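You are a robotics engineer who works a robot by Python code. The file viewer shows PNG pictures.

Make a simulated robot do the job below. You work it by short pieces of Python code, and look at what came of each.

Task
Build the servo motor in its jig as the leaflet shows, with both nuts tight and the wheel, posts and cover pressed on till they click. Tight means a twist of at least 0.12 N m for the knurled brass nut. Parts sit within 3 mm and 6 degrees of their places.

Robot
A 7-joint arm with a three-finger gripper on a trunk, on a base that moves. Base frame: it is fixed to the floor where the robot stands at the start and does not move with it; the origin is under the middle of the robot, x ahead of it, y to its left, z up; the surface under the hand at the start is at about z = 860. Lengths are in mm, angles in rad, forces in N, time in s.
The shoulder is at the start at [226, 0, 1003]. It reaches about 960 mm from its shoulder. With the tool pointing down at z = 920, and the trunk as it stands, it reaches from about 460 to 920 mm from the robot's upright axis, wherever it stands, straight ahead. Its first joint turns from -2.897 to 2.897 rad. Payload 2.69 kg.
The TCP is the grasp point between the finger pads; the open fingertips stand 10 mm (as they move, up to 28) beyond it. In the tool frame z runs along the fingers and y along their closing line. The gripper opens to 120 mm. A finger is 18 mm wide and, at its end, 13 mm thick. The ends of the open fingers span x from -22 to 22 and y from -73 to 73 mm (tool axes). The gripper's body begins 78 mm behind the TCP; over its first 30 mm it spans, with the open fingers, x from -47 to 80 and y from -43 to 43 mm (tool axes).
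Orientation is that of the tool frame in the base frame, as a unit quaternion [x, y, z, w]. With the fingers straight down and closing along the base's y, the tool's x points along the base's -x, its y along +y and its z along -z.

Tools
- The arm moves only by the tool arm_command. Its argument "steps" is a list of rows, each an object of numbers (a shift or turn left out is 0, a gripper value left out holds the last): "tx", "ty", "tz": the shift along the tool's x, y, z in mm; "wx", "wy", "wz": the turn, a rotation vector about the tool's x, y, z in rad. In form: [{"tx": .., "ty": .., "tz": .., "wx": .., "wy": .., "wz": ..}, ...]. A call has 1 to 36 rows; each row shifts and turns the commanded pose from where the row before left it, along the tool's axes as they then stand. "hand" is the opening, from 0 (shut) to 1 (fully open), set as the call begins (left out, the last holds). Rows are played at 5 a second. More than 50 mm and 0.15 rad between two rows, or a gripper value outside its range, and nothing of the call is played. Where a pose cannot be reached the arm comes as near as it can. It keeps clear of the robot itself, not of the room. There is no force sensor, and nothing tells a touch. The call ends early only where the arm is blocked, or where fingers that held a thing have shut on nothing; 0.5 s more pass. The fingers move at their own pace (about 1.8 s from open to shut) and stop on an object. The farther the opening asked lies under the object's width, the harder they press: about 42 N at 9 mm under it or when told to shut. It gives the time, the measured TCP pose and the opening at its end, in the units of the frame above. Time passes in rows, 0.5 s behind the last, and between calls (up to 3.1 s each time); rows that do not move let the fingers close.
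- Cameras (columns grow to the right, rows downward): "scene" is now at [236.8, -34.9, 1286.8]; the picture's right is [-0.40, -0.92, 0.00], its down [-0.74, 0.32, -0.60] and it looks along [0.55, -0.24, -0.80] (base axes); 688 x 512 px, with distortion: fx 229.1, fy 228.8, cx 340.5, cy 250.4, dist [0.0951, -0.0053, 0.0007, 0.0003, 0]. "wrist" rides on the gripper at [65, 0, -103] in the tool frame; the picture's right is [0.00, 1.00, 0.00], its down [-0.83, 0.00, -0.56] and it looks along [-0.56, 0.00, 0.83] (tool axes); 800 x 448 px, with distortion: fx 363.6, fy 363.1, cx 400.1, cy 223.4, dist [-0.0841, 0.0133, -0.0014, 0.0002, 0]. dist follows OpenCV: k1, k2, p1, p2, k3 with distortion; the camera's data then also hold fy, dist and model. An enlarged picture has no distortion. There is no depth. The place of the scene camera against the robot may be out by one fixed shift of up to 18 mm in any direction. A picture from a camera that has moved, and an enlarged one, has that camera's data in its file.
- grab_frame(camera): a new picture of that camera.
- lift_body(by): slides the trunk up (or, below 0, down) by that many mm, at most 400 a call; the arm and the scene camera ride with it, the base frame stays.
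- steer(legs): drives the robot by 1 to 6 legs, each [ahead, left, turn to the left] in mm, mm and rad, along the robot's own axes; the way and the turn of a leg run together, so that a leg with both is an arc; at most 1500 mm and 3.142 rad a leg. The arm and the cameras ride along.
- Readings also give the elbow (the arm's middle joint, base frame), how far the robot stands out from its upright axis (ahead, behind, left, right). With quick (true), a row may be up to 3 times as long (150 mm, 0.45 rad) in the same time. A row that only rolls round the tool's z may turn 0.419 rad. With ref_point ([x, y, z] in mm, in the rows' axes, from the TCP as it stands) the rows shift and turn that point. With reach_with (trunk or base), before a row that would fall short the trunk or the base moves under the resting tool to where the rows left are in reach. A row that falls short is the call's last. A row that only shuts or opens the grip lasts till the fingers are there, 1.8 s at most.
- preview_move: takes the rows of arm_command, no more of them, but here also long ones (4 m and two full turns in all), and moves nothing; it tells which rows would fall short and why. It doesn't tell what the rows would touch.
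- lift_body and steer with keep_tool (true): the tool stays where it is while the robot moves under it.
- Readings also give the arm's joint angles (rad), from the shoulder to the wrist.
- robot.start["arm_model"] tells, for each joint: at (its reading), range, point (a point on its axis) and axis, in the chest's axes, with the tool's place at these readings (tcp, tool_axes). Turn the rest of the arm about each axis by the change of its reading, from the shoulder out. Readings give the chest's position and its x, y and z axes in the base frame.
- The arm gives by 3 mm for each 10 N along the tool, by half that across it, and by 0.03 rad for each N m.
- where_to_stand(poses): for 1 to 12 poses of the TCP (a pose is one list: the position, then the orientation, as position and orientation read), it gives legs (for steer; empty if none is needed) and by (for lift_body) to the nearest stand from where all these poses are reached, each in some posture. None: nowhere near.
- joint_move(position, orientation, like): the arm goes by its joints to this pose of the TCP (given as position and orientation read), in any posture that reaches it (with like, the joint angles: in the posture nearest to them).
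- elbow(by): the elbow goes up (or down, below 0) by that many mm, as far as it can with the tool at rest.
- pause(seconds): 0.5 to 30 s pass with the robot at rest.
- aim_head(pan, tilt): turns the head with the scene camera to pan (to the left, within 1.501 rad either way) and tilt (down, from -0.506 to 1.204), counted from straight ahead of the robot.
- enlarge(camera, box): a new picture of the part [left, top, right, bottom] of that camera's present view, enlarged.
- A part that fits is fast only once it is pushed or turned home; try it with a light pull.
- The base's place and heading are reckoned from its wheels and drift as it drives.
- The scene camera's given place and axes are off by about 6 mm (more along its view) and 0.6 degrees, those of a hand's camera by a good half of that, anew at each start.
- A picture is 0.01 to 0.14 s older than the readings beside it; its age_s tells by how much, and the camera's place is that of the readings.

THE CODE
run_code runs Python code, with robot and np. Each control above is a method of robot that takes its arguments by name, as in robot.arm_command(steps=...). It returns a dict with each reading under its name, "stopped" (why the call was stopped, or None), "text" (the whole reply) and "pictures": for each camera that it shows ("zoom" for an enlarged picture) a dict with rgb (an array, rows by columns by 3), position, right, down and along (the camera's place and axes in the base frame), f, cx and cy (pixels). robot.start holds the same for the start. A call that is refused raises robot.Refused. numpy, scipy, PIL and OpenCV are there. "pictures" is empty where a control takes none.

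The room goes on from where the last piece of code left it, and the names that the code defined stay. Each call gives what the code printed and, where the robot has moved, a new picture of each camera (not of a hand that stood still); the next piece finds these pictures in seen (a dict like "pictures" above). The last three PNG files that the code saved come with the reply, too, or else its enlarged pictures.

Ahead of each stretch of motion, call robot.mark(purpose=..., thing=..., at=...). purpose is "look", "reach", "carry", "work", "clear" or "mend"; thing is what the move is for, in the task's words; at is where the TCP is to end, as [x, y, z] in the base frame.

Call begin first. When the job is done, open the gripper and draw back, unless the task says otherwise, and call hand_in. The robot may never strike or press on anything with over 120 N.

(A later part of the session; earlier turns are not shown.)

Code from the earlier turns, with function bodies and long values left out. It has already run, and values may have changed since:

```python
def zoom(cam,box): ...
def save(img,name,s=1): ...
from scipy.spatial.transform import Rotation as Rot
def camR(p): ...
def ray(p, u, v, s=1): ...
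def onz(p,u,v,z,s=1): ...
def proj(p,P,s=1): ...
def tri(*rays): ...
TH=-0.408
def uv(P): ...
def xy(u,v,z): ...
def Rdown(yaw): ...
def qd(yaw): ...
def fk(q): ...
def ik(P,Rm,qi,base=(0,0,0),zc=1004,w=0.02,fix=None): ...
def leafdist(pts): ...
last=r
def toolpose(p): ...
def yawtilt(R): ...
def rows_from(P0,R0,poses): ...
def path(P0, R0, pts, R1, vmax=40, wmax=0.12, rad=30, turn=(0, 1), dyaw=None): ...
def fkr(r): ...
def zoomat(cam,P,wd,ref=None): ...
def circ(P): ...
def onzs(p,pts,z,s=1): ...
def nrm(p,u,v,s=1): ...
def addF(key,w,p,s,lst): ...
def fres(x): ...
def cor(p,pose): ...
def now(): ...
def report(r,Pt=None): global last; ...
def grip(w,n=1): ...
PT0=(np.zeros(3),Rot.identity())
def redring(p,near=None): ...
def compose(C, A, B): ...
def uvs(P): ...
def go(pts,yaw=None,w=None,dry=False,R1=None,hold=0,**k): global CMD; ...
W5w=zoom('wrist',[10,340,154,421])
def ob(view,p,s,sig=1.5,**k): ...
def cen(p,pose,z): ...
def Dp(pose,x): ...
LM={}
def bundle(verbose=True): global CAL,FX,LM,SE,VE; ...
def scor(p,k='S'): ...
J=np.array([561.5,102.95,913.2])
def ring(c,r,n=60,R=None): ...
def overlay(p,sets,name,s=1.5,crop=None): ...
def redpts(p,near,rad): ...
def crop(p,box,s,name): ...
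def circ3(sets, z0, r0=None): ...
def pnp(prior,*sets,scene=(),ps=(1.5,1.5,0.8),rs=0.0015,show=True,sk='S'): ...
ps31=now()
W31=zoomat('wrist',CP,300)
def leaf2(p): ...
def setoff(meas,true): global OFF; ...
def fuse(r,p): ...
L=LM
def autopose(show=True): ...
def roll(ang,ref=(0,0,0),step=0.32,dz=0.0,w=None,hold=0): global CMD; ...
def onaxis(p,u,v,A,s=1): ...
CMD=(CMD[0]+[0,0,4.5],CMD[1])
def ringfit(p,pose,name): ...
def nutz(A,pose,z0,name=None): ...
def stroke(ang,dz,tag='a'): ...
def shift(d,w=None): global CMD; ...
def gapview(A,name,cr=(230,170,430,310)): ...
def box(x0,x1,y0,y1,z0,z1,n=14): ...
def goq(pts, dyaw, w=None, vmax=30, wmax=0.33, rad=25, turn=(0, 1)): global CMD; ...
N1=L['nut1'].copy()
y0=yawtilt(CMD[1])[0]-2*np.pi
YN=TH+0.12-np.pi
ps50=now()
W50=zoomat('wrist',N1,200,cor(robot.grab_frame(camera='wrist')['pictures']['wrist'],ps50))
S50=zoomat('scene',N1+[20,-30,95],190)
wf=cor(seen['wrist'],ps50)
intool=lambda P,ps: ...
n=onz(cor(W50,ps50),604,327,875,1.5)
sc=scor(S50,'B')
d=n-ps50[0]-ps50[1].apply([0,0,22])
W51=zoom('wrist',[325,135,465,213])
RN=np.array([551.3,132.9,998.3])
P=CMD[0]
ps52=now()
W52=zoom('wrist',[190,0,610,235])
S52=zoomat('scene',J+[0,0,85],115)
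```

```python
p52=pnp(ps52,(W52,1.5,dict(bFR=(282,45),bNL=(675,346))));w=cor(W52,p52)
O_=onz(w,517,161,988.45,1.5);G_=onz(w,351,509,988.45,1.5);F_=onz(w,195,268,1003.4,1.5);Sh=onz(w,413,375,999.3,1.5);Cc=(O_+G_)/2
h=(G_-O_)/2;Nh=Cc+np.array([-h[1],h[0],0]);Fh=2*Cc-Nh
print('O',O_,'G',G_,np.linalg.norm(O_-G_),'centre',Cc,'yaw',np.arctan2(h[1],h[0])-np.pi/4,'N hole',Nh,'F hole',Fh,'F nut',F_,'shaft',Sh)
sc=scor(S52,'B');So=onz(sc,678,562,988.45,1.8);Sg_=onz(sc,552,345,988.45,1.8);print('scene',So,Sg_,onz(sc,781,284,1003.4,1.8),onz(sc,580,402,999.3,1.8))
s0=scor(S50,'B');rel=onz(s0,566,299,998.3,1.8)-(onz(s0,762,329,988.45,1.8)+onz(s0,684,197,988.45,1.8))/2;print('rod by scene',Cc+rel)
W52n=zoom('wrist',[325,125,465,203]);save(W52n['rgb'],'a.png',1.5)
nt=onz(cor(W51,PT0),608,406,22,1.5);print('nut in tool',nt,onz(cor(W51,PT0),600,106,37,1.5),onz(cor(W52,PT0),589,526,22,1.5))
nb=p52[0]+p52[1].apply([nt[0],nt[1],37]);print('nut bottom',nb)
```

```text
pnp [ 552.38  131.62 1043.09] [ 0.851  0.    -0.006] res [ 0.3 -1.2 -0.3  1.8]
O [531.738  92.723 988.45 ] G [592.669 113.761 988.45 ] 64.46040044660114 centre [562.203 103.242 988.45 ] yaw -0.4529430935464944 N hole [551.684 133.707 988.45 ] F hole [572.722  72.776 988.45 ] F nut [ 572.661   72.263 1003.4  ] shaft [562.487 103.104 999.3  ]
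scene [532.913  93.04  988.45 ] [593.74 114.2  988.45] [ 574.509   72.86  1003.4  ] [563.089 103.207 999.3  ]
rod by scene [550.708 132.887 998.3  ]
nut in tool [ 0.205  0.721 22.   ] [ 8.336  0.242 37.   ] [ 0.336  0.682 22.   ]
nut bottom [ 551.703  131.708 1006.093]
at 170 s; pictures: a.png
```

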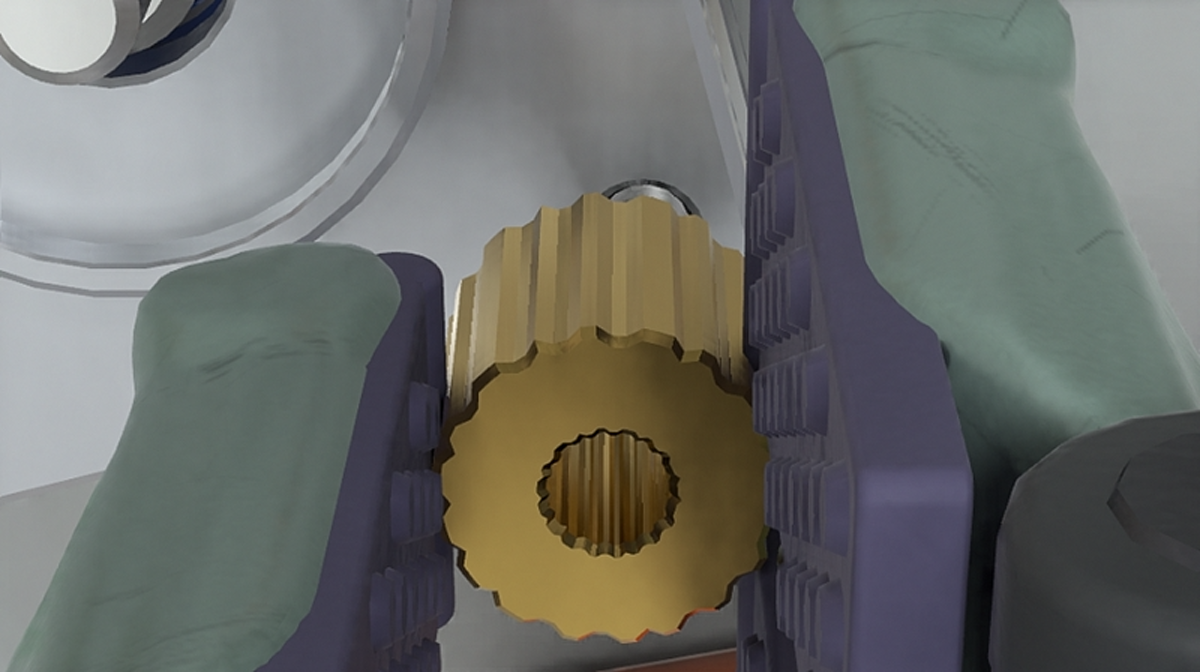

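```python
LM['mO']=O_.copy();LM['mG']=G_.copy();RN=np.array([551.3,133.15,998.3])
P=CMD[0]
go([P+[-0.4,1.35,-3],P+[-0.4,1.35,-13.8]],vmax=4,rad=2)
p53=autopose();print('nut bottom',p53[0]+p53[1].apply([nt[0],nt[1],37])-RN)
W53=zoom('wrist',[325,125,465,203]);save(W53['rgb'],'a.png',1)
S53=zoomat('scene',J+[0,0,85],115);crop(S53,[100,160,380,380],3,'b.png');
```

```text
# 93 t 171.8 stopped None | P [ 551.23  133.61 1030.77] uv [ 453.   341.4 1030.8] yaw/tilt [ 0.848  0.003 -0.008] grip 14.8 | err [ 0.33 -0.64  4.57]
   fk [ 552.04  136.2  1030.58] [ 0.847  0.004 -0.006] read-fk [-0.3 -1.7  0.2] cam-fk [ 0.3 -0.5  0.3] q [0.496, 1.897, -1.096, 1.854, -1.105, 1.909, -2.581] trunk 33.0
rings [['mO'], ['mG']] pnp [ 551.44  133.12 1030.39] [ 0.846  0.003 -0.008] res [ 1.1  0.8 -1.5 -1.2]
nut bottom [-0.423  0.013 -4.913]
at 172 s; pictures: scene, wrist, a.png, b.png
```

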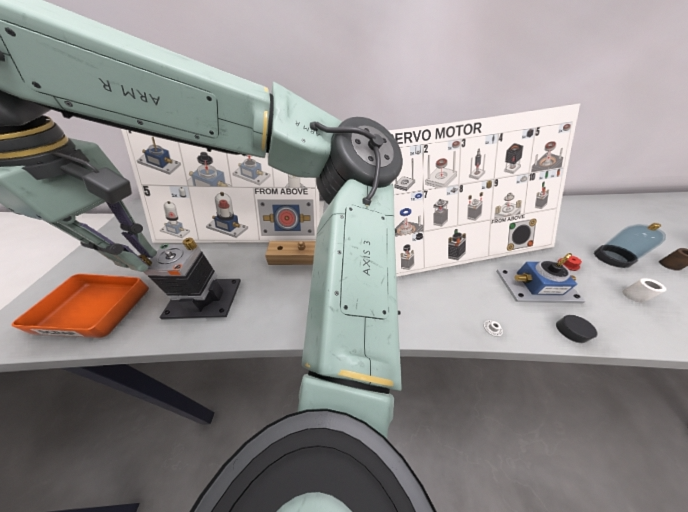

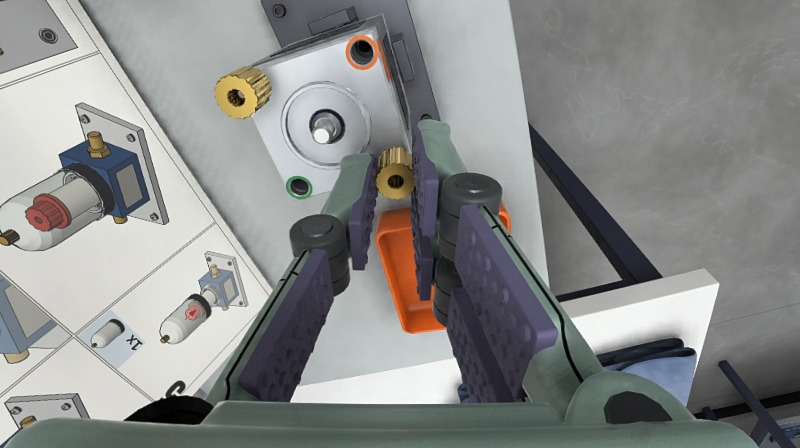

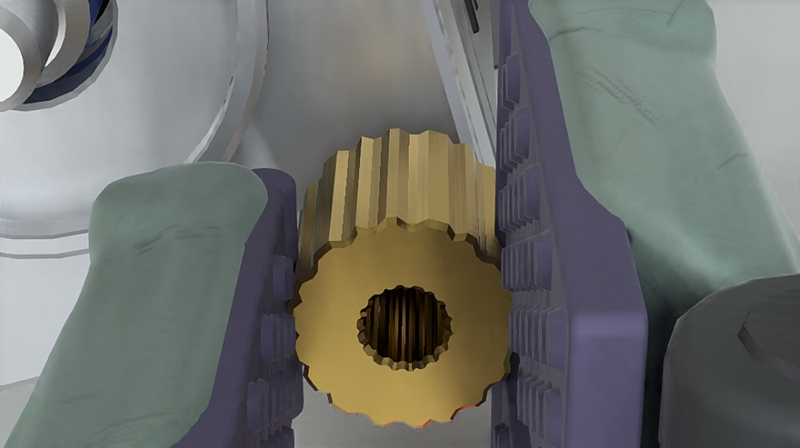

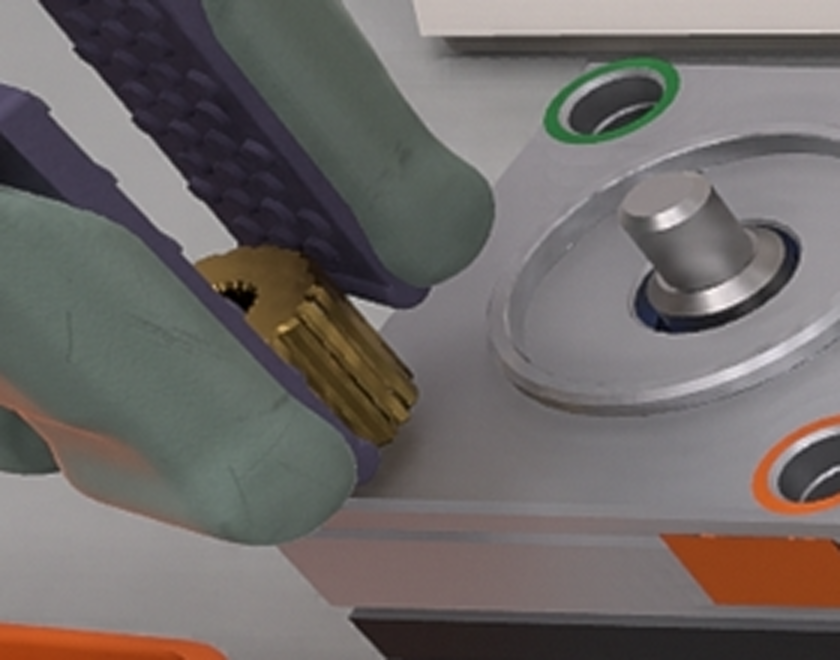

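```python
robot.mark(purpose='work',thing='second knurled brass nut',at=[551.5,133.5,1026])
a=zoom('wrist',[325,135,465,213])['rgb']
P,R=roll(5.45,ref=(0.2,0.5,0),step=0.36,dz=0.2);print('   yaw lag',round(float((R*CMD[1].inv()).as_rotvec()[2]),4))
b=zoom('wrist',[325,135,465,213])['rgb'];save(np.hstack([a[:,200:600],b[:,200:600]]),'a.png')
for i,dz in enumerate((0.6,0.6)):
    grip(22);roll(-5.7,ref=(0,0.2,0),step=0.41)
    stroke(5.7,dz,tag='b')
    if last['stopped']: break
S54=gapview(RN,'c.png')
```

```text
# 94 t 175.6 stopped None | P [ 551.41  134.62 1030.01] uv [ 452.7  342.4 1030. ] yaw/tilt [ 1.688  0.003 -0.007] grip 14.2 | err [ 0.54 -0.07  4.01]
   fk [ 552.67  136.09 1029.6 ] [ 1.688  0.001 -0.005] read-fk [-1.1  0.1  0.2] cam-fk [-0.4  1.   1. ] q [0.585, 2.08, -1.215, 1.855, -0.979, 1.731, 2.756] trunk 33.0
   yaw lag 0.0048
# 95 t 176.1 stopped None | P [ 551.23  134.89 1028.02] uv [ 452.5  342.5 1028. ] yaw/tilt [ 1.688  0.002 -0.007] grip 21.5 | err None
   fk [ 552.2   136.71 1027.8 ] [ 1.689  0.003 -0.007] read-fk [-0.2 -0.4  0.8] cam-fk [-0.4  0.5 -0.1] q [0.586, 2.08, -1.216, 1.861, -0.981, 1.728, 2.758] trunk 33.0
# 96 t 179.6 stopped None | P [ 549.76  135.23 1027.76] uv [ 451.   342.3 1027.8] yaw/tilt [1.108 0.    0.001] grip 21.5 | err [-1.08  0.66  1.76]
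   fk [ 550.38  136.39 1027.89] [1.11  0.    0.003] read-fk [0.6 1.1 0.4] cam-fk [-0.1  0.9 -0.8] q [0.48, 1.855, -1.073, 1.864, -1.127, 1.934, -2.82] trunk 33.0
# 97 t 180.5 stopped None | P [ 551.59  133.87 1027.25] uv [ 453.2  341.7 1027.2] yaw/tilt [1.099 0.001 0.001] grip 14.9 | err None
   fk [ 551.92  135.28 1027.86] [1.098 0.002 0.001] read-fk [-0.   0.3 -0.9] cam-fk [ 1.4  1.  -1. ] q [0.482, 1.857, -1.075, 1.862, -1.129, 1.934, -2.813] trunk 33.0
# 98 t 184.3 stopped None | P [ 551.04  134.56 1026.79] uv [ 452.4  342.2 1026.8] yaw/tilt [ 1.685  0.    -0.002] grip 14.9 | err [ 0.18 -0.13  1.39]
   fk [ 552.72  136.92 1027.28] [ 1.685  0.    -0.001] read-fk [-2.1 -0.9 -0.5] cam-fk [-0.6 -0.6 -1. ] q [0.592, 2.082, -1.22, 1.864, -0.976, 1.717, 2.758] trunk 33.0
   yaw lag 0.002
# 99 t 184.9 stopped None | P [ 550.99  134.32 1026.56] uv [ 452.5  341.9 1026.6] yaw/tilt [ 1.683 -0.    -0.002] grip 21.5 | err None
   fk [ 552.75  136.59 1026.77] [ 1.682 -0.    -0.001] read-fk [-2.3 -0.8 -0.1] cam-fk [-0.7 -0.5 -0.6] q [0.592, 2.082, -1.222, 1.864, -0.976, 1.716, 2.759] trunk 33.0
# 100 t 188.5 stopped None | P [ 551.75  135.41 1028.58] uv [ 452.7  343.2 1028.6] yaw/tilt [ 1.101  0.005 -0.002] grip 21.5 | err [0.9  0.84 3.18]
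   fk [ 553.16  137.57 1029.29] [ 1.101  0.005 -0.001] read-fk [-1.2 -0.2 -0.5] cam-fk [-0.7 -0.8 -1.6] q [0.48, 1.861, -1.075, 1.861, -1.129, 1.934, -2.815] trunk 33.0
# 101 t 189.2 stopped None | P [ 552.06  135.39 1028.4 ] uv [ 453.   343.3 1028.4] yaw/tilt [ 1.102  0.005 -0.001] grip 15.1 | err None
   fk [ 553.64  137.48 1028.84] [ 1.103  0.005 -0.   ] read-fk [-1.4 -0.1 -0. ] cam-fk [-1.  -0.7 -1.3] q [0.48, 1.859, -1.075, 1.861, -1.131, 1.934, -2.817] trunk 33.0
# 102 t 193.0 stopped None | P [ 550.9   135.49 1027.56] uv [ 451.9  342.9 1027.6] yaw/tilt [ 1.683 -0.003  0.001] grip 15.1 | err [0.03 0.8  2.76]
   fk [ 552.4   138.42 1028.34] [ 1.685 -0.002  0.004] read-fk [-0.8 -2.3 -1.2] cam-fk [-1.4 -1.  -1.1] q [0.59, 2.082, -1.218, 1.861, -0.972, 1.717, 2.759] trunk 33.0
   yaw lag 0.0003
at 193 s; pictures: scene, wrist, a.png, b.png, c.png
```

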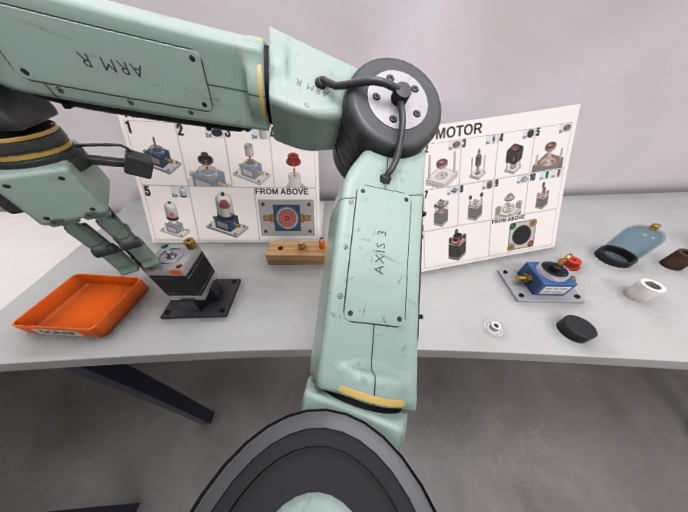

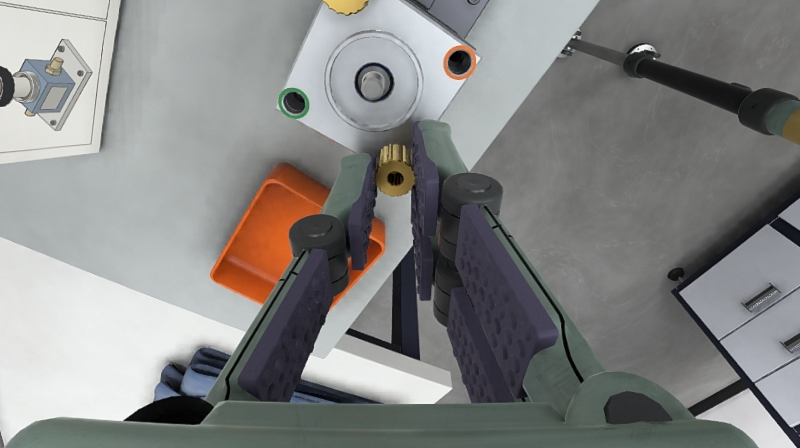

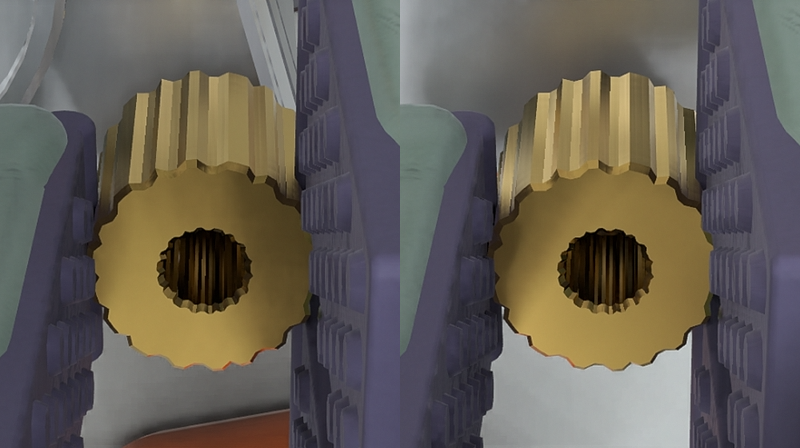

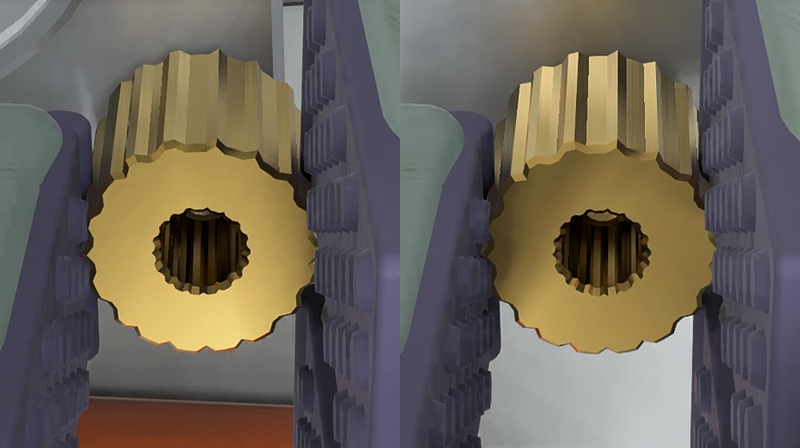

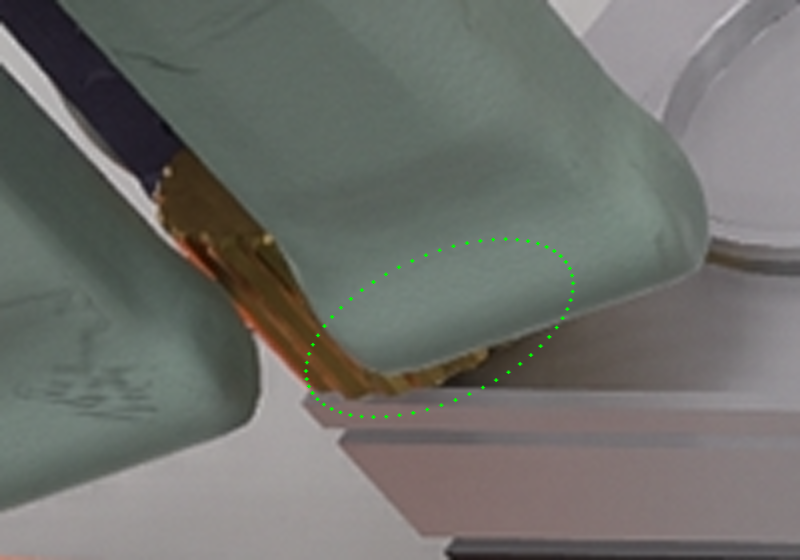

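```python
for i,dz in enumerate((0.7,0.6,0.5)):
    if i==0: shift(np.array([0.1,-1.0,-0.7]),w=22)
    else: grip(22)
    roll(-5.7,ref=(0,0.2,0),step=0.41)
    stroke(5.7,dz,tag='a' if i==1 else 'b')
    if last['stopped']: break
S55=gapview(RN,'c.png')
```

```text
# 103 t 193.7 stopped None | P [ 551.56  134.19 1027.58] uv [ 453.   342.  1027.6] yaw/tilt [ 1.69   0.006 -0.002] grip 22.1 | err [0.6  0.51 3.48]
   fk [ 553.02  136.83 1028.  ] [1.693 0.005 0.   ] read-fk [-2.3 -1.1 -0.5] cam-fk [ 0.3 -1.2 -0.8] q [0.593, 2.082, -1.216, 1.866, -0.979, 1.717, 2.752] trunk 33.0
# 104 t 197.2 stopped None | P [ 550.57  133.61 1026.21] uv [ 452.4  341.1 1026.2] yaw/tilt [ 1.108  0.007 -0.   ] grip 22.1 | err [-0.38  0.04  2.11]
   fk [ 550.88  135.34 1025.34] [1.109 0.005 0.001] read-fk [0.1 1.  1.9] cam-fk [ 1.3 -0.6  0.7] q [0.48, 1.843, -1.07, 1.873, -1.14, 1.939, -2.815] trunk 33.0
# 105 t 198.1 stopped None | P [ 550.3   133.01 1025.76] uv [ 452.4  340.4 1025.8] yaw/tilt [ 1.107  0.005 -0.001] grip 13.7 | err None
   fk [ 550.85  134.47 1025.36] [ 1.109  0.005 -0.001] read-fk [0.3 0.2 0.2] cam-fk [0.3 0.9 1. ] q [0.48, 1.843, -1.07, 1.873, -1.14, 1.941, -2.815] trunk 33.0
# 106 t 202.1 stopped None | P [ 551.72  133.6  1024.3 ] uv [ 453.4  341.5 1024.3] yaw/tilt [ 1.681 -0.    -0.003] grip 13.7 | err [ 0.76 -0.08  0.9 ]
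   fk [ 552.49  135.5  1024.87] [ 1.681 -0.001 -0.002] read-fk [-0.4  0.  -1. ] cam-fk [ 0.4 -0.2 -0.8] q [0.597, 2.091, -1.227, 1.864, -0.97, 1.71, 2.754] trunk 33.0
   yaw lag -0.0019
# 107 t 202.6 stopped None | P [ 550.28  134.36 1026.49] uv [ 451.8  341.7 1026.5] yaw/tilt [ 1.688  0.001 -0.002] grip 22.0 | err None
   fk [ 551.26  137.16 1026.38] [1.69  0.001 0.   ] read-fk [-0.4 -1.4  0. ] cam-fk [-0.2 -1.5  0.3] q [0.595, 2.091, -1.223, 1.864, -0.969, 1.71, 2.749] trunk 33.0
# 108 t 206.0 stopped None | P [ 550.97  134.31 1026.56] uv [ 452.4  341.9 1026.6] yaw/tilt [ 1.108  0.006 -0.001] grip 21.5 | err [0.02 0.74 3.16]
   fk [ 551.64  136.73 1026.65] [1.108 0.006 0.   ] read-fk [-0.4 -1.   0.1] cam-fk [ 0.8 -0.7 -0.3] q [0.483, 1.854, -1.075, 1.869, -1.134, 1.932, -2.82] trunk 33.0
# 109 t 207.0 stopped None | P [ 550.94  134.11 1026.63] uv [ 452.5  341.7 1026.6] yaw/tilt [ 1.107  0.006 -0.001] grip 14.8 | err None
   fk [ 551.84  136.73 1026.45] [1.108 0.006 0.   ] read-fk [-1.2 -1.5  0.9] cam-fk [ 0.9 -0.8 -0.4] q [0.483, 1.854, -1.075, 1.869, -1.134, 1.932, -2.82] trunk 33.0
# 110 t 210.8 stopped None | P [ 551.62  133.99 1025.8 ] uv [ 453.2  341.9 1025.8] yaw/tilt [ 1.686  0.001 -0.003] grip 13.6 | err [0.65 0.31 3.  ]
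   fk [ 552.61  135.99 1026.03] [ 1.686  0.001 -0.002] read-fk [-0.3 -0.8 -0.5] cam-fk [-0.3  0.3 -0.2] q [0.593, 2.084, -1.222, 1.864, -0.976, 1.716, 2.754] trunk 33.0
   yaw lag 0.0026
# 111 t 211.4 stopped None | P [ 550.89  134.45 1026.86] uv [ 452.3  342.  1026.9] yaw/tilt [ 1.684 -0.001 -0.003] grip 21.9 | err None
   fk [ 552.02  136.32 1026.92] [ 1.685 -0.002 -0.002] read-fk [ 0.2 -0.3 -0.4] cam-fk [-1.2  0.2  0.2] q [0.593, 2.086, -1.222, 1.862, -0.972, 1.717, 2.754] trunk 33.0
# 112 t 214.9 stopped None | P [ 552.33  132.73 1026.95] uv [ 454.3  341.  1027. ] yaw/tilt [ 1.11  -0.    -0.003] grip 21.7 | err [ 1.39 -0.84  4.15]
   fk [ 552.59  135.73 1026.82] [ 1.113 -0.001 -0.002] read-fk [ 1.4 -1.4  0.9] cam-fk [ 0.2 -2.  -0.5] q [0.478, 1.848, -1.072, 1.861, -1.134, 1.944, -2.826] trunk 33.0
# 113 t 215.8 stopped None | P [ 551.56  134.26 1025.67] uv [ 453.   342.1 1025.7] yaw/tilt [ 1.103 -0.002 -0.004] grip 14.5 | err None
   fk [ 552.52  135.98 1025.68] [ 1.102 -0.002 -0.004] read-fk [ 0.1 -0.5  0.5] cam-fk [-0.6  0.9 -0.6] q [0.478, 1.848, -1.075, 1.862, -1.134, 1.943, -2.815] trunk 33.0
# 114 t 219.6 stopped None | P [ 551.01  134.09 1025.75] uv [ 452.6  341.7 1025.8] yaw/tilt [ 1.691  0.003 -0.003] grip 14.5 | err [0.05 0.4  3.45]
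   fk [ 551.63  135.83 1026.  ] [ 1.693  0.003 -0.002] read-fk [ 0.7 -0.   0.2] cam-fk [-0.2  0.3 -0.9] q [0.592, 2.082, -1.22, 1.866, -0.979, 1.717, 2.751] trunk 33.0
   yaw lag 0.0075
at 220 s; pictures: scene, wrist, a.png, b.png, c.png
```

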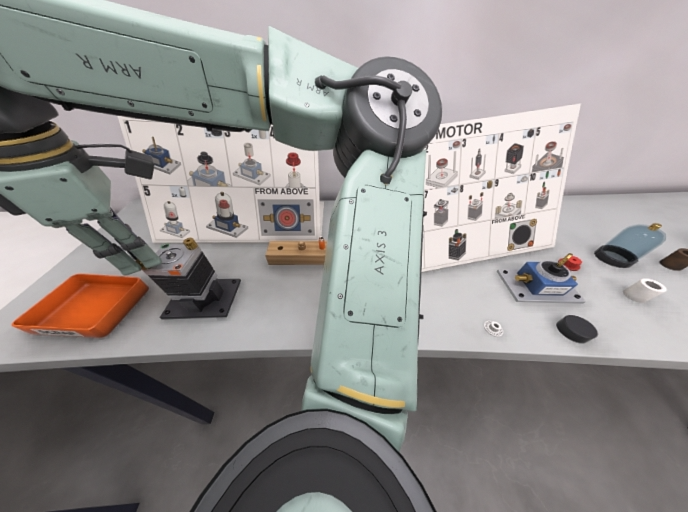

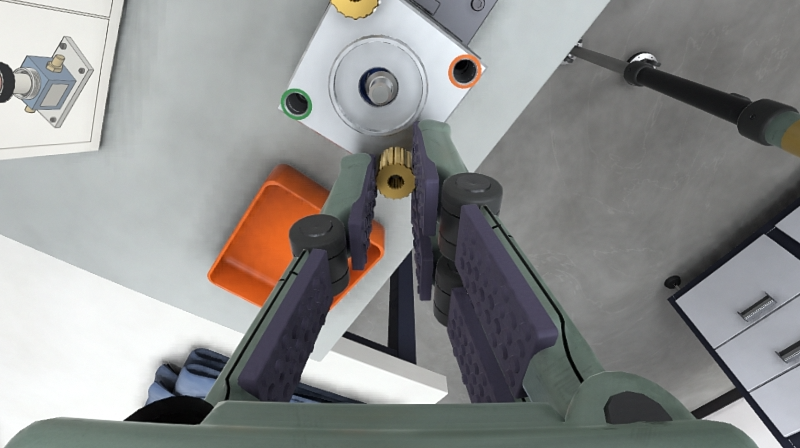

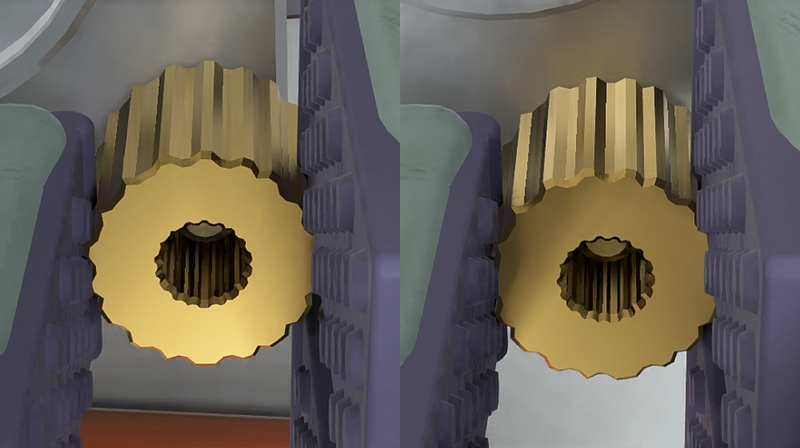

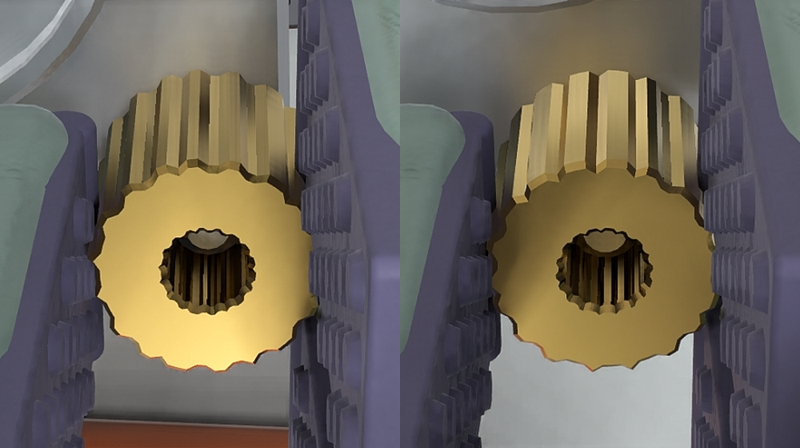

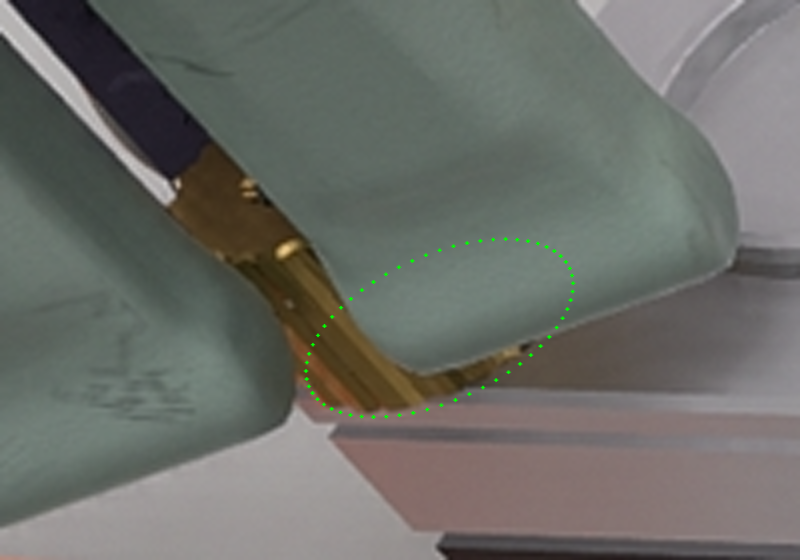

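```python
a=zoom('wrist',[325,135,465,213])['rgb']
P,R=roll(0.17,ref=(0,0.2,0),step=0.06)
print('   yaw lag',round(float((R*CMD[1].inv()).as_rotvec()[2]),4))
b=zoom('wrist',[325,135,465,213])['rgb']
save(np.hstack([a[:,200:600],b[:,200:600]]),'a.png',1.5)
Sb=zoomat('scene',J+[0,0,55],125);save(Sb['rgb'],'b.png',1.5)
SBw=zoom('scene',[470,270,620,382]);save(SBw['rgb'],'c.png',1.5)
```

```text
# 115 t 220.8 stopped None | P [ 551.58  134.01 1026.3 ] uv [ 453.1  341.9 1026.3] yaw/tilt [ 1.522  0.005 -0.002] grip 13.6 | err [0.62 0.36 4.  ]
   fk [ 551.94  136.13 1027.3 ] [1.523 0.006 0.   ] read-fk [ 0.4 -0.7 -1.1] cam-fk [ 0.9 -0.1 -1.9] q [0.595, 2.082, -1.22, 1.869, -0.981, 1.712, 2.92] trunk 33.0
   yaw lag 0.0091
at 221 s; pictures: scene, wrist, a.png, b.png, c.png
```

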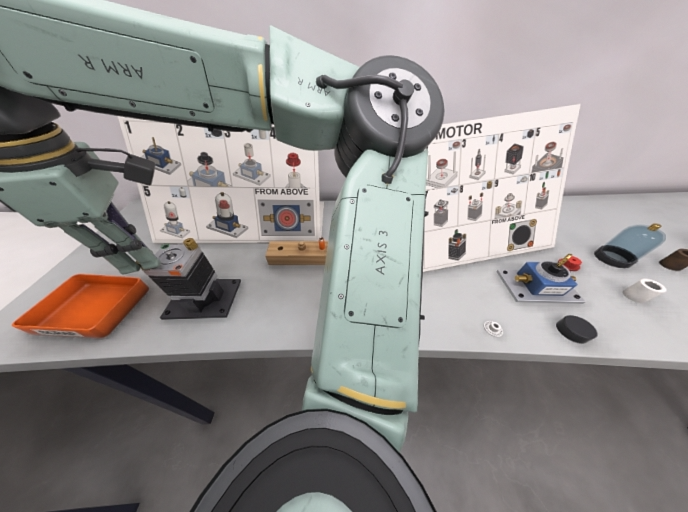

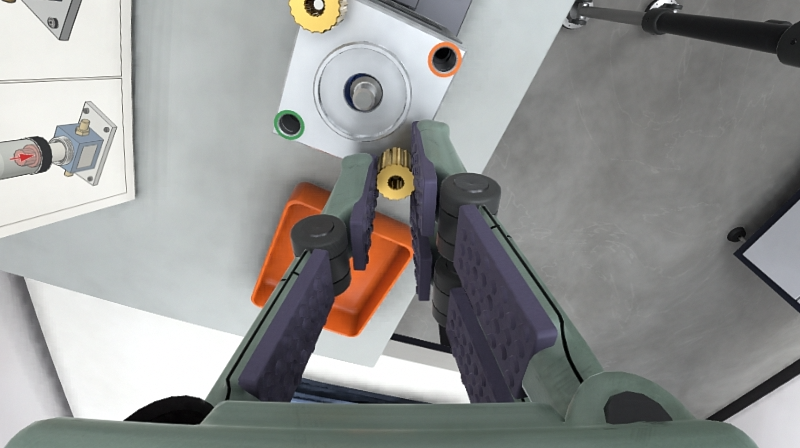

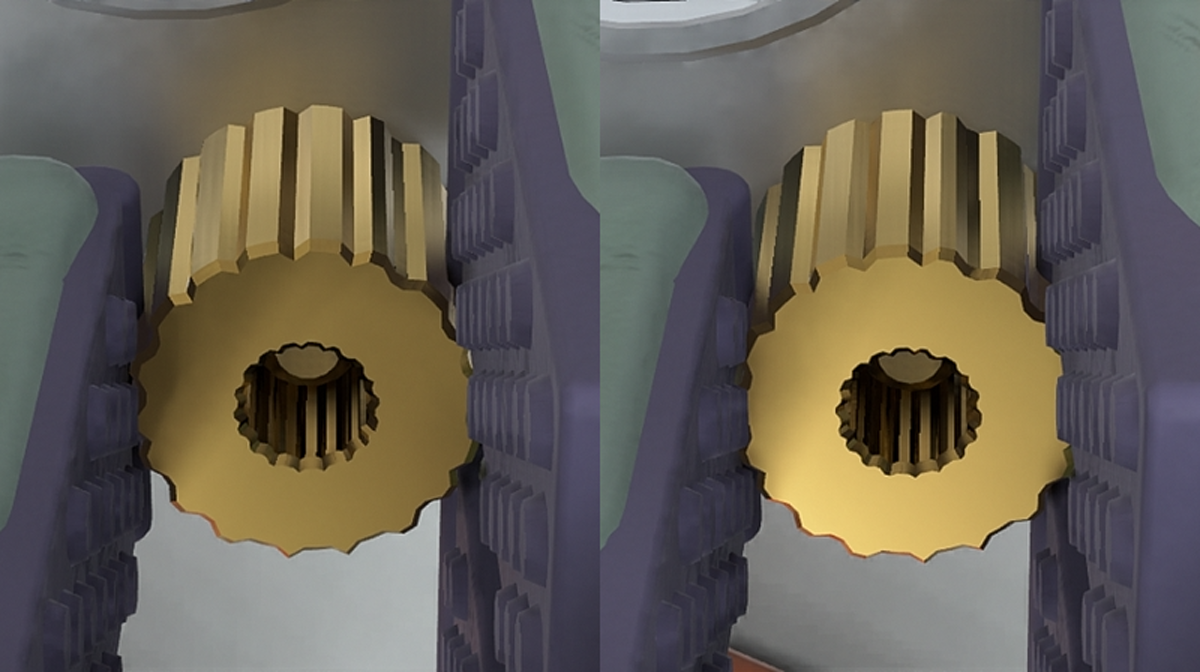

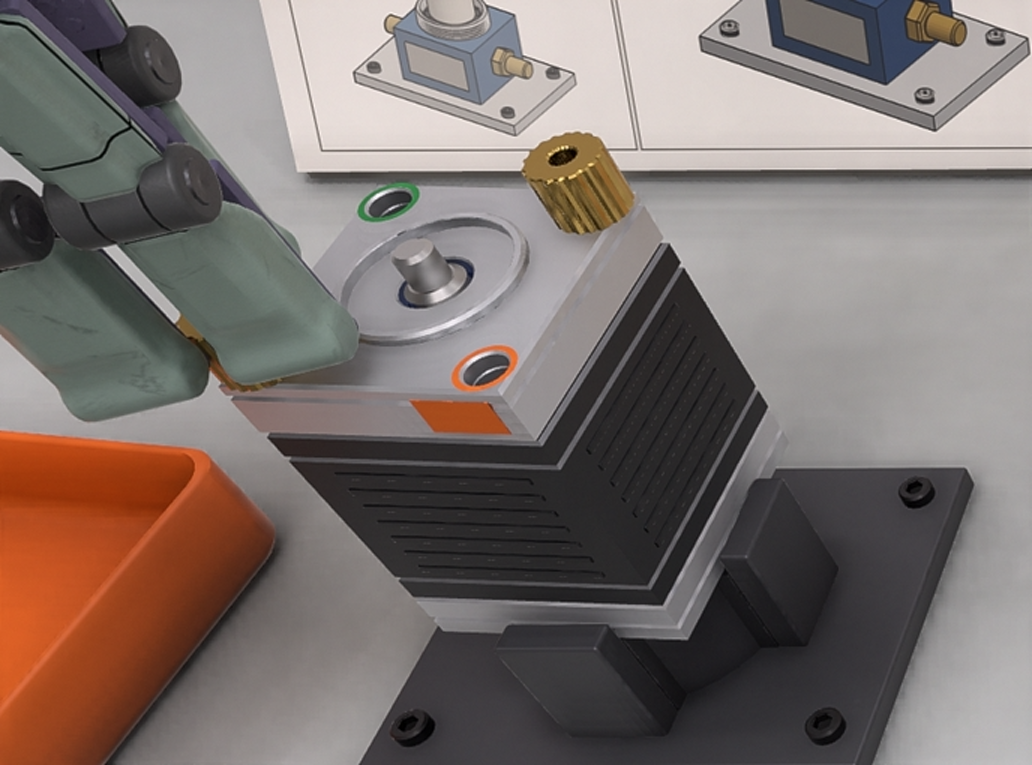

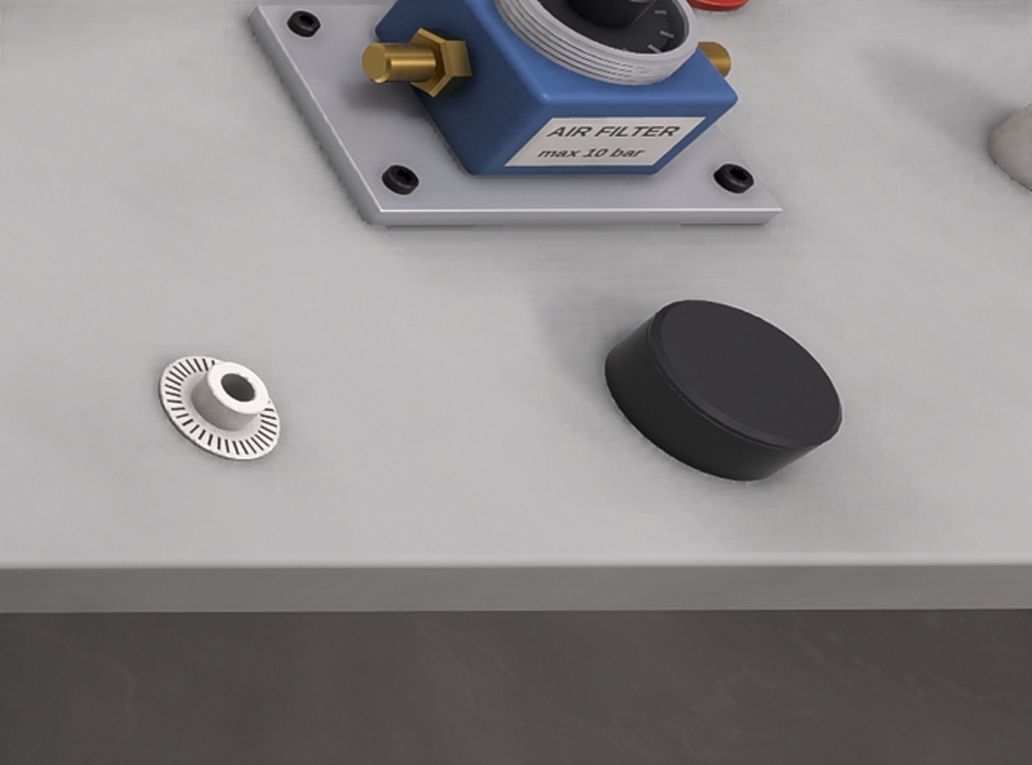

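```python
sc=scor(SBw,'B');w5=cor(W5w,VE['5'])
WH,e=tri(ray(sc,238,388,1.5),ray(w5,373,148),ray(cor(W31,ps31),172,638,1.5));print('wheel hub top',WH,uv(WH),e)
print('disc',circ(onzs(sc,[(160,388),(170,363),(193,356),(280,430),(268,454),(240,459),(200,445),(172,418)],861.5,1.5)))
CV,e=circ3([(sc,1.5,[(648,335),(662,307),(695,300),(760,320),(820,370),(842,412),(826,441),(785,446),(720,425),(665,380)]),(w5,1,[(145,325),(165,309),(200,305),(260,322),(303,360),(285,376),(250,380),(190,365),(152,342)])],882);print('cover',CV,uv(CV[:3]),e)
for T_ in (WH,CV[:3]):
    P0,R0=CMD;k=3.0
    ps=path(P0,R0,[[P0[0],P0[1],1058],xy(470,0,1030),[T_[0],T_[1],980],[T_[0],T_[1],890]],Rot.from_euler('z',1)*R0,vmax=40,wmax=0.1,rad=25)
    ps=[(P,Rot.from_euler('z',(R*R0.inv()).as_rotvec()[2]*k)*R0) for P,R in ps];print(len(ps),robot.preview_move(steps=rows_from(P0,R0,ps))['text'])
```

```text
wheel hub top [ 275.22  -393.795  871.113] [ 408.877 -252.27   871.113] [0.66, 0.5, 0.17]
disc (array([ 274.642, -392.19 ,   15.008]), np.float64(0.07058781381294654))
cover [ 223.94 -513.07  879.41   21.78] [ 409.131 -382.102  879.41 ] 2.22
20 would fall short: row 16, 17, 18, 19, 20 (row 16: the arm would meet the robot's body; short by 12.0 mm and 0.052 rad; another posture of the arm reaches the last pose; with reach_with the robot looks for a place from which the rows are in reach)
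23 would fall short: row 17, 18, 19, 20, 21, 22, 23 (row 17: the arm would meet the robot's body; short by 30.0 mm and 0.105 rad; another posture of the arm reaches the last pose; with reach_with the robot looks for a place from which the rows are in reach)
at 221 s; pictures: scene, wrist
```

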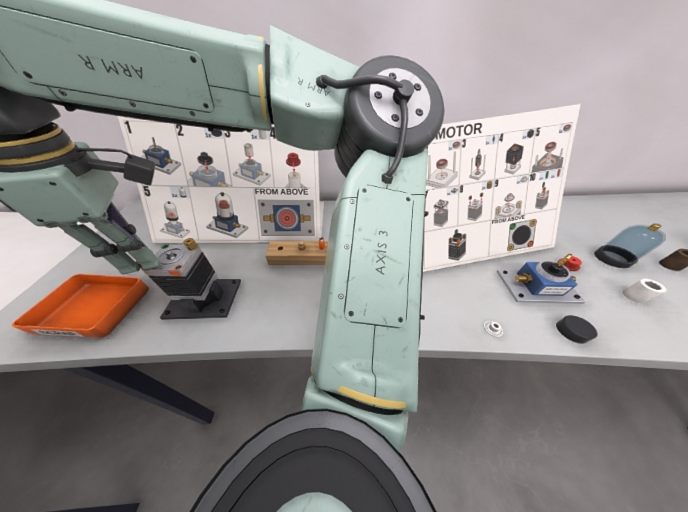

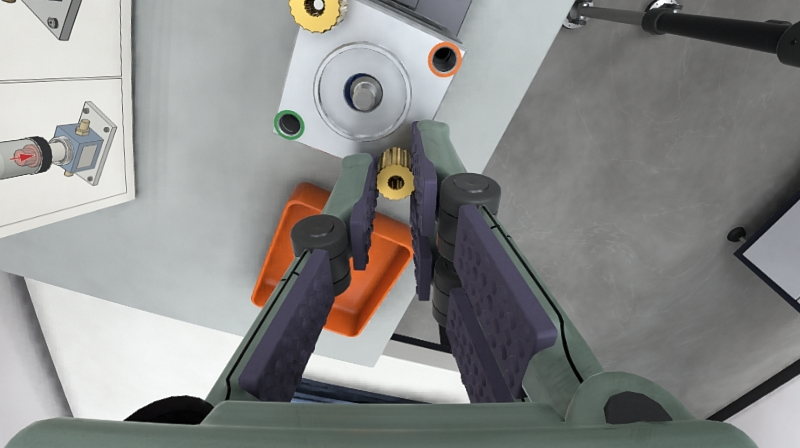

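```python
print('cabinet foot',uv(onz(wf,322,368,0)),'robot wheel',uv(onz(wf,542,222,30)))
robot.mark(purpose='clear',thing='second knurled brass nut',at=[551.5,134,1058])
shift(np.array([0,0,1.0]),w=30)
go([CMD[0]+[0,0,32]],vmax=20)
ps56=now();W56=zoom('wrist',[250,0,600,196]);save(W56['rgb'],'a.png',1.5)
S56=zoomat('scene',J+[0,0,55],125);save(S56['rgb'],'b.png',1.5)
robot.mark(purpose='reach',thing='wheel',at=[275,-393,890])
r=robot.steer(legs=[[0.0,0.0,-0.4]]);print(r['text'][-260:]);report(r)
r=robot.aim_head(pan=0.28,tilt=0.8);report(r)
CMD=now();ps57=CMD
```

```text
cabinet foot [-1092.793   551.899     0.   ] robot wheel [-138.472 -190.171   30.   ]
# 116 t 221.5 stopped None | P [ 550.18  133.97 1027.26] uv [ 451.9  341.3 1027.3] yaw/tilt [ 1.524  0.007 -0.004] grip 30.1 | err [-0.79  0.32  3.96]
   fk [ 550.33  136.47 1028.86] [ 1.524  0.006 -0.002] read-fk [-0.3 -1.7 -2.9] cam-fk [ 2.2 -0.3 -1.9] q [0.595, 2.086, -1.218, 1.869, -0.977, 1.714, 2.92] trunk 33.0
# 117 t 222.4 stopped None | P [ 551.29  134.36 1060.93] uv [ 452.7  342.1 1060.9] yaw/tilt [ 1.523  0.004 -0.003] grip 30.1 | err [0.33 0.71 5.63]
   fk [ 551.34  136.25 1061.9 ] [1.524 0.004 0.   ] read-fk [ 0.6 -0.1 -1.3] cam-fk [ 1.7  0.  -1.6] q [0.588, 2.126, -1.183, 1.796, -0.935, 1.766, 2.894] trunk 33.0
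n, up): [-581.0, 32.0]
robot x, y, heading: [-51.8, 0.9, -0.498]
stands out: [629.0, 306.0, 306.0, 306.0]
chest position: [59.1, -58.6, 1003.8]
chest axes: [[0.8799, -0.4751, 0.0], [0.4751, 0.8799, -0.0002], [0.0001, 0.0001, 1.0]]
head pan, tilt: [-0.3, 0.801]
# 118 t 224.1 stopped None | P [ 556.83 -103.79 1059.95] uv [ 552.3  125.7 1059.9] yaw/tilt [ 1.136  0.004 -0.004] grip 30.1 | err None
   fk [ 558.38 -101.94 1060.05] [ 1.138  0.005 -0.004] read-fk [-0.8 -0.3 -0.5] cam-fk [0.1 0.3 0.1] q [0.588, 2.126, -1.183, 1.798, -0.937, 1.766, 2.894] trunk 32.0
# 119 t 225.5 stopped None | P [ 556.74 -104.26 1060.01] uv [ 552.4  125.2 1060. ] yaw/tilt [ 1.136  0.003 -0.005] grip 30.1 | err None
   fk [ 558.26 -102.27 1060.09] [ 1.137  0.005 -0.004] read-fk [-0.8 -0.4 -0.4] cam-fk [0.2 0.  0.2] q [0.588, 2.126, -1.183, 1.798, -0.937, 1.766, 2.894] trunk 32.0
at 225 s; pictures: scene, wrist, a.png, b.png
```

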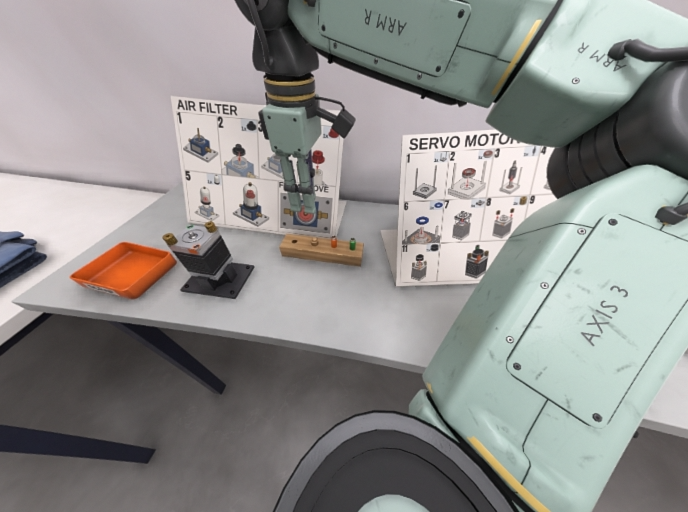

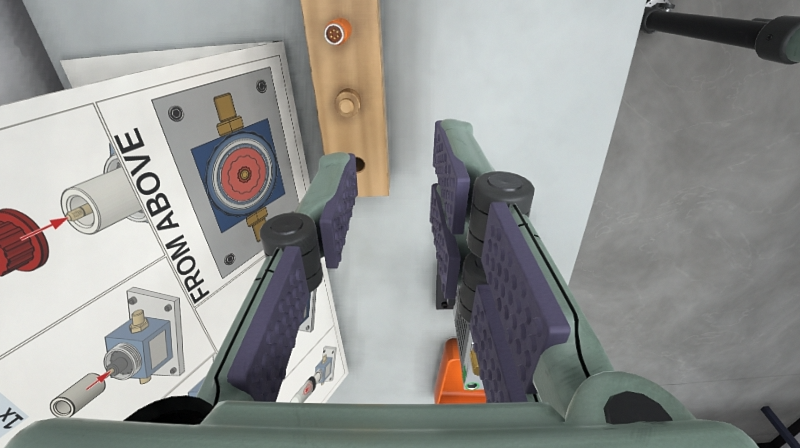

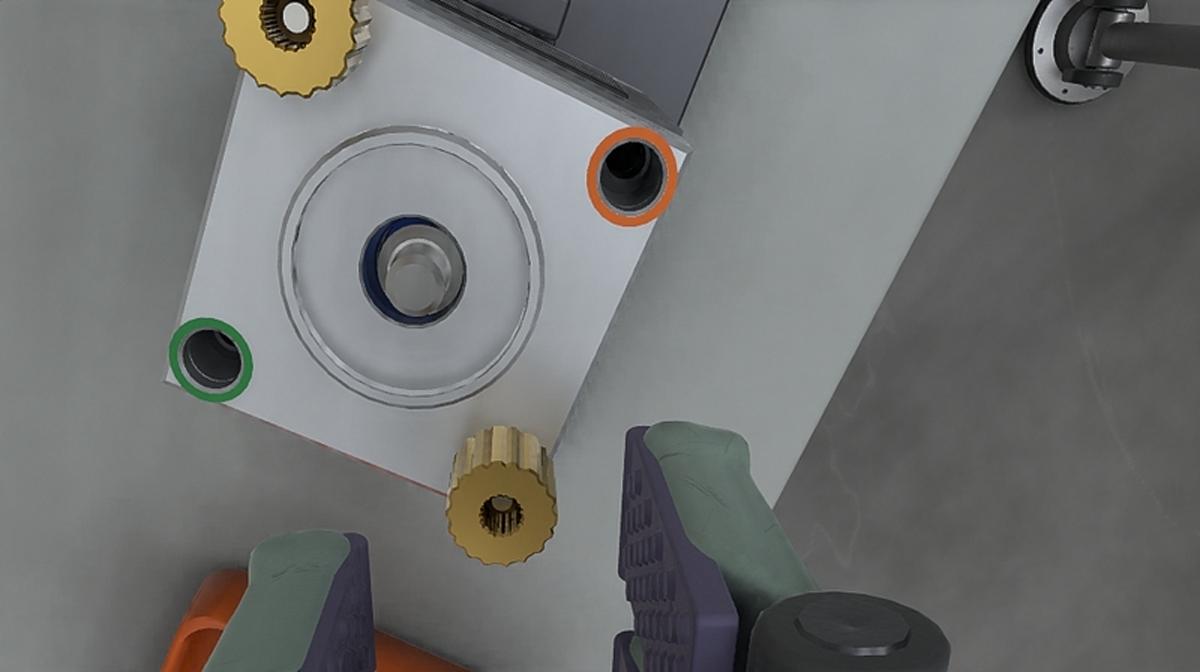

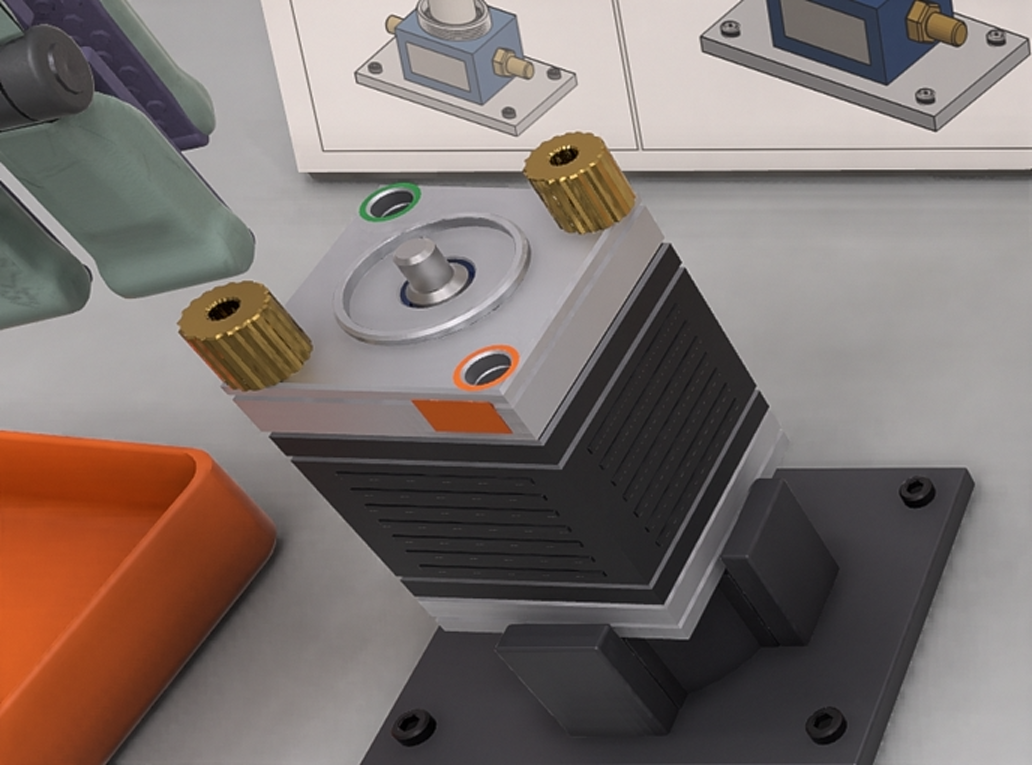

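```python
W57=zoom('wrist',[180,5,540,207]);save(W57['rgb'],'a.png',1.5)
S57=zoom('scene',[152,185,372,349]);save(S57['rgb'],'b.png',2)
W57b=zoom('wrist',[380,265,514,340]);save(W57b['rgb'],'c.png',1)
```

```text
at 225 s; pictures: a.png, b.png, c.png
```

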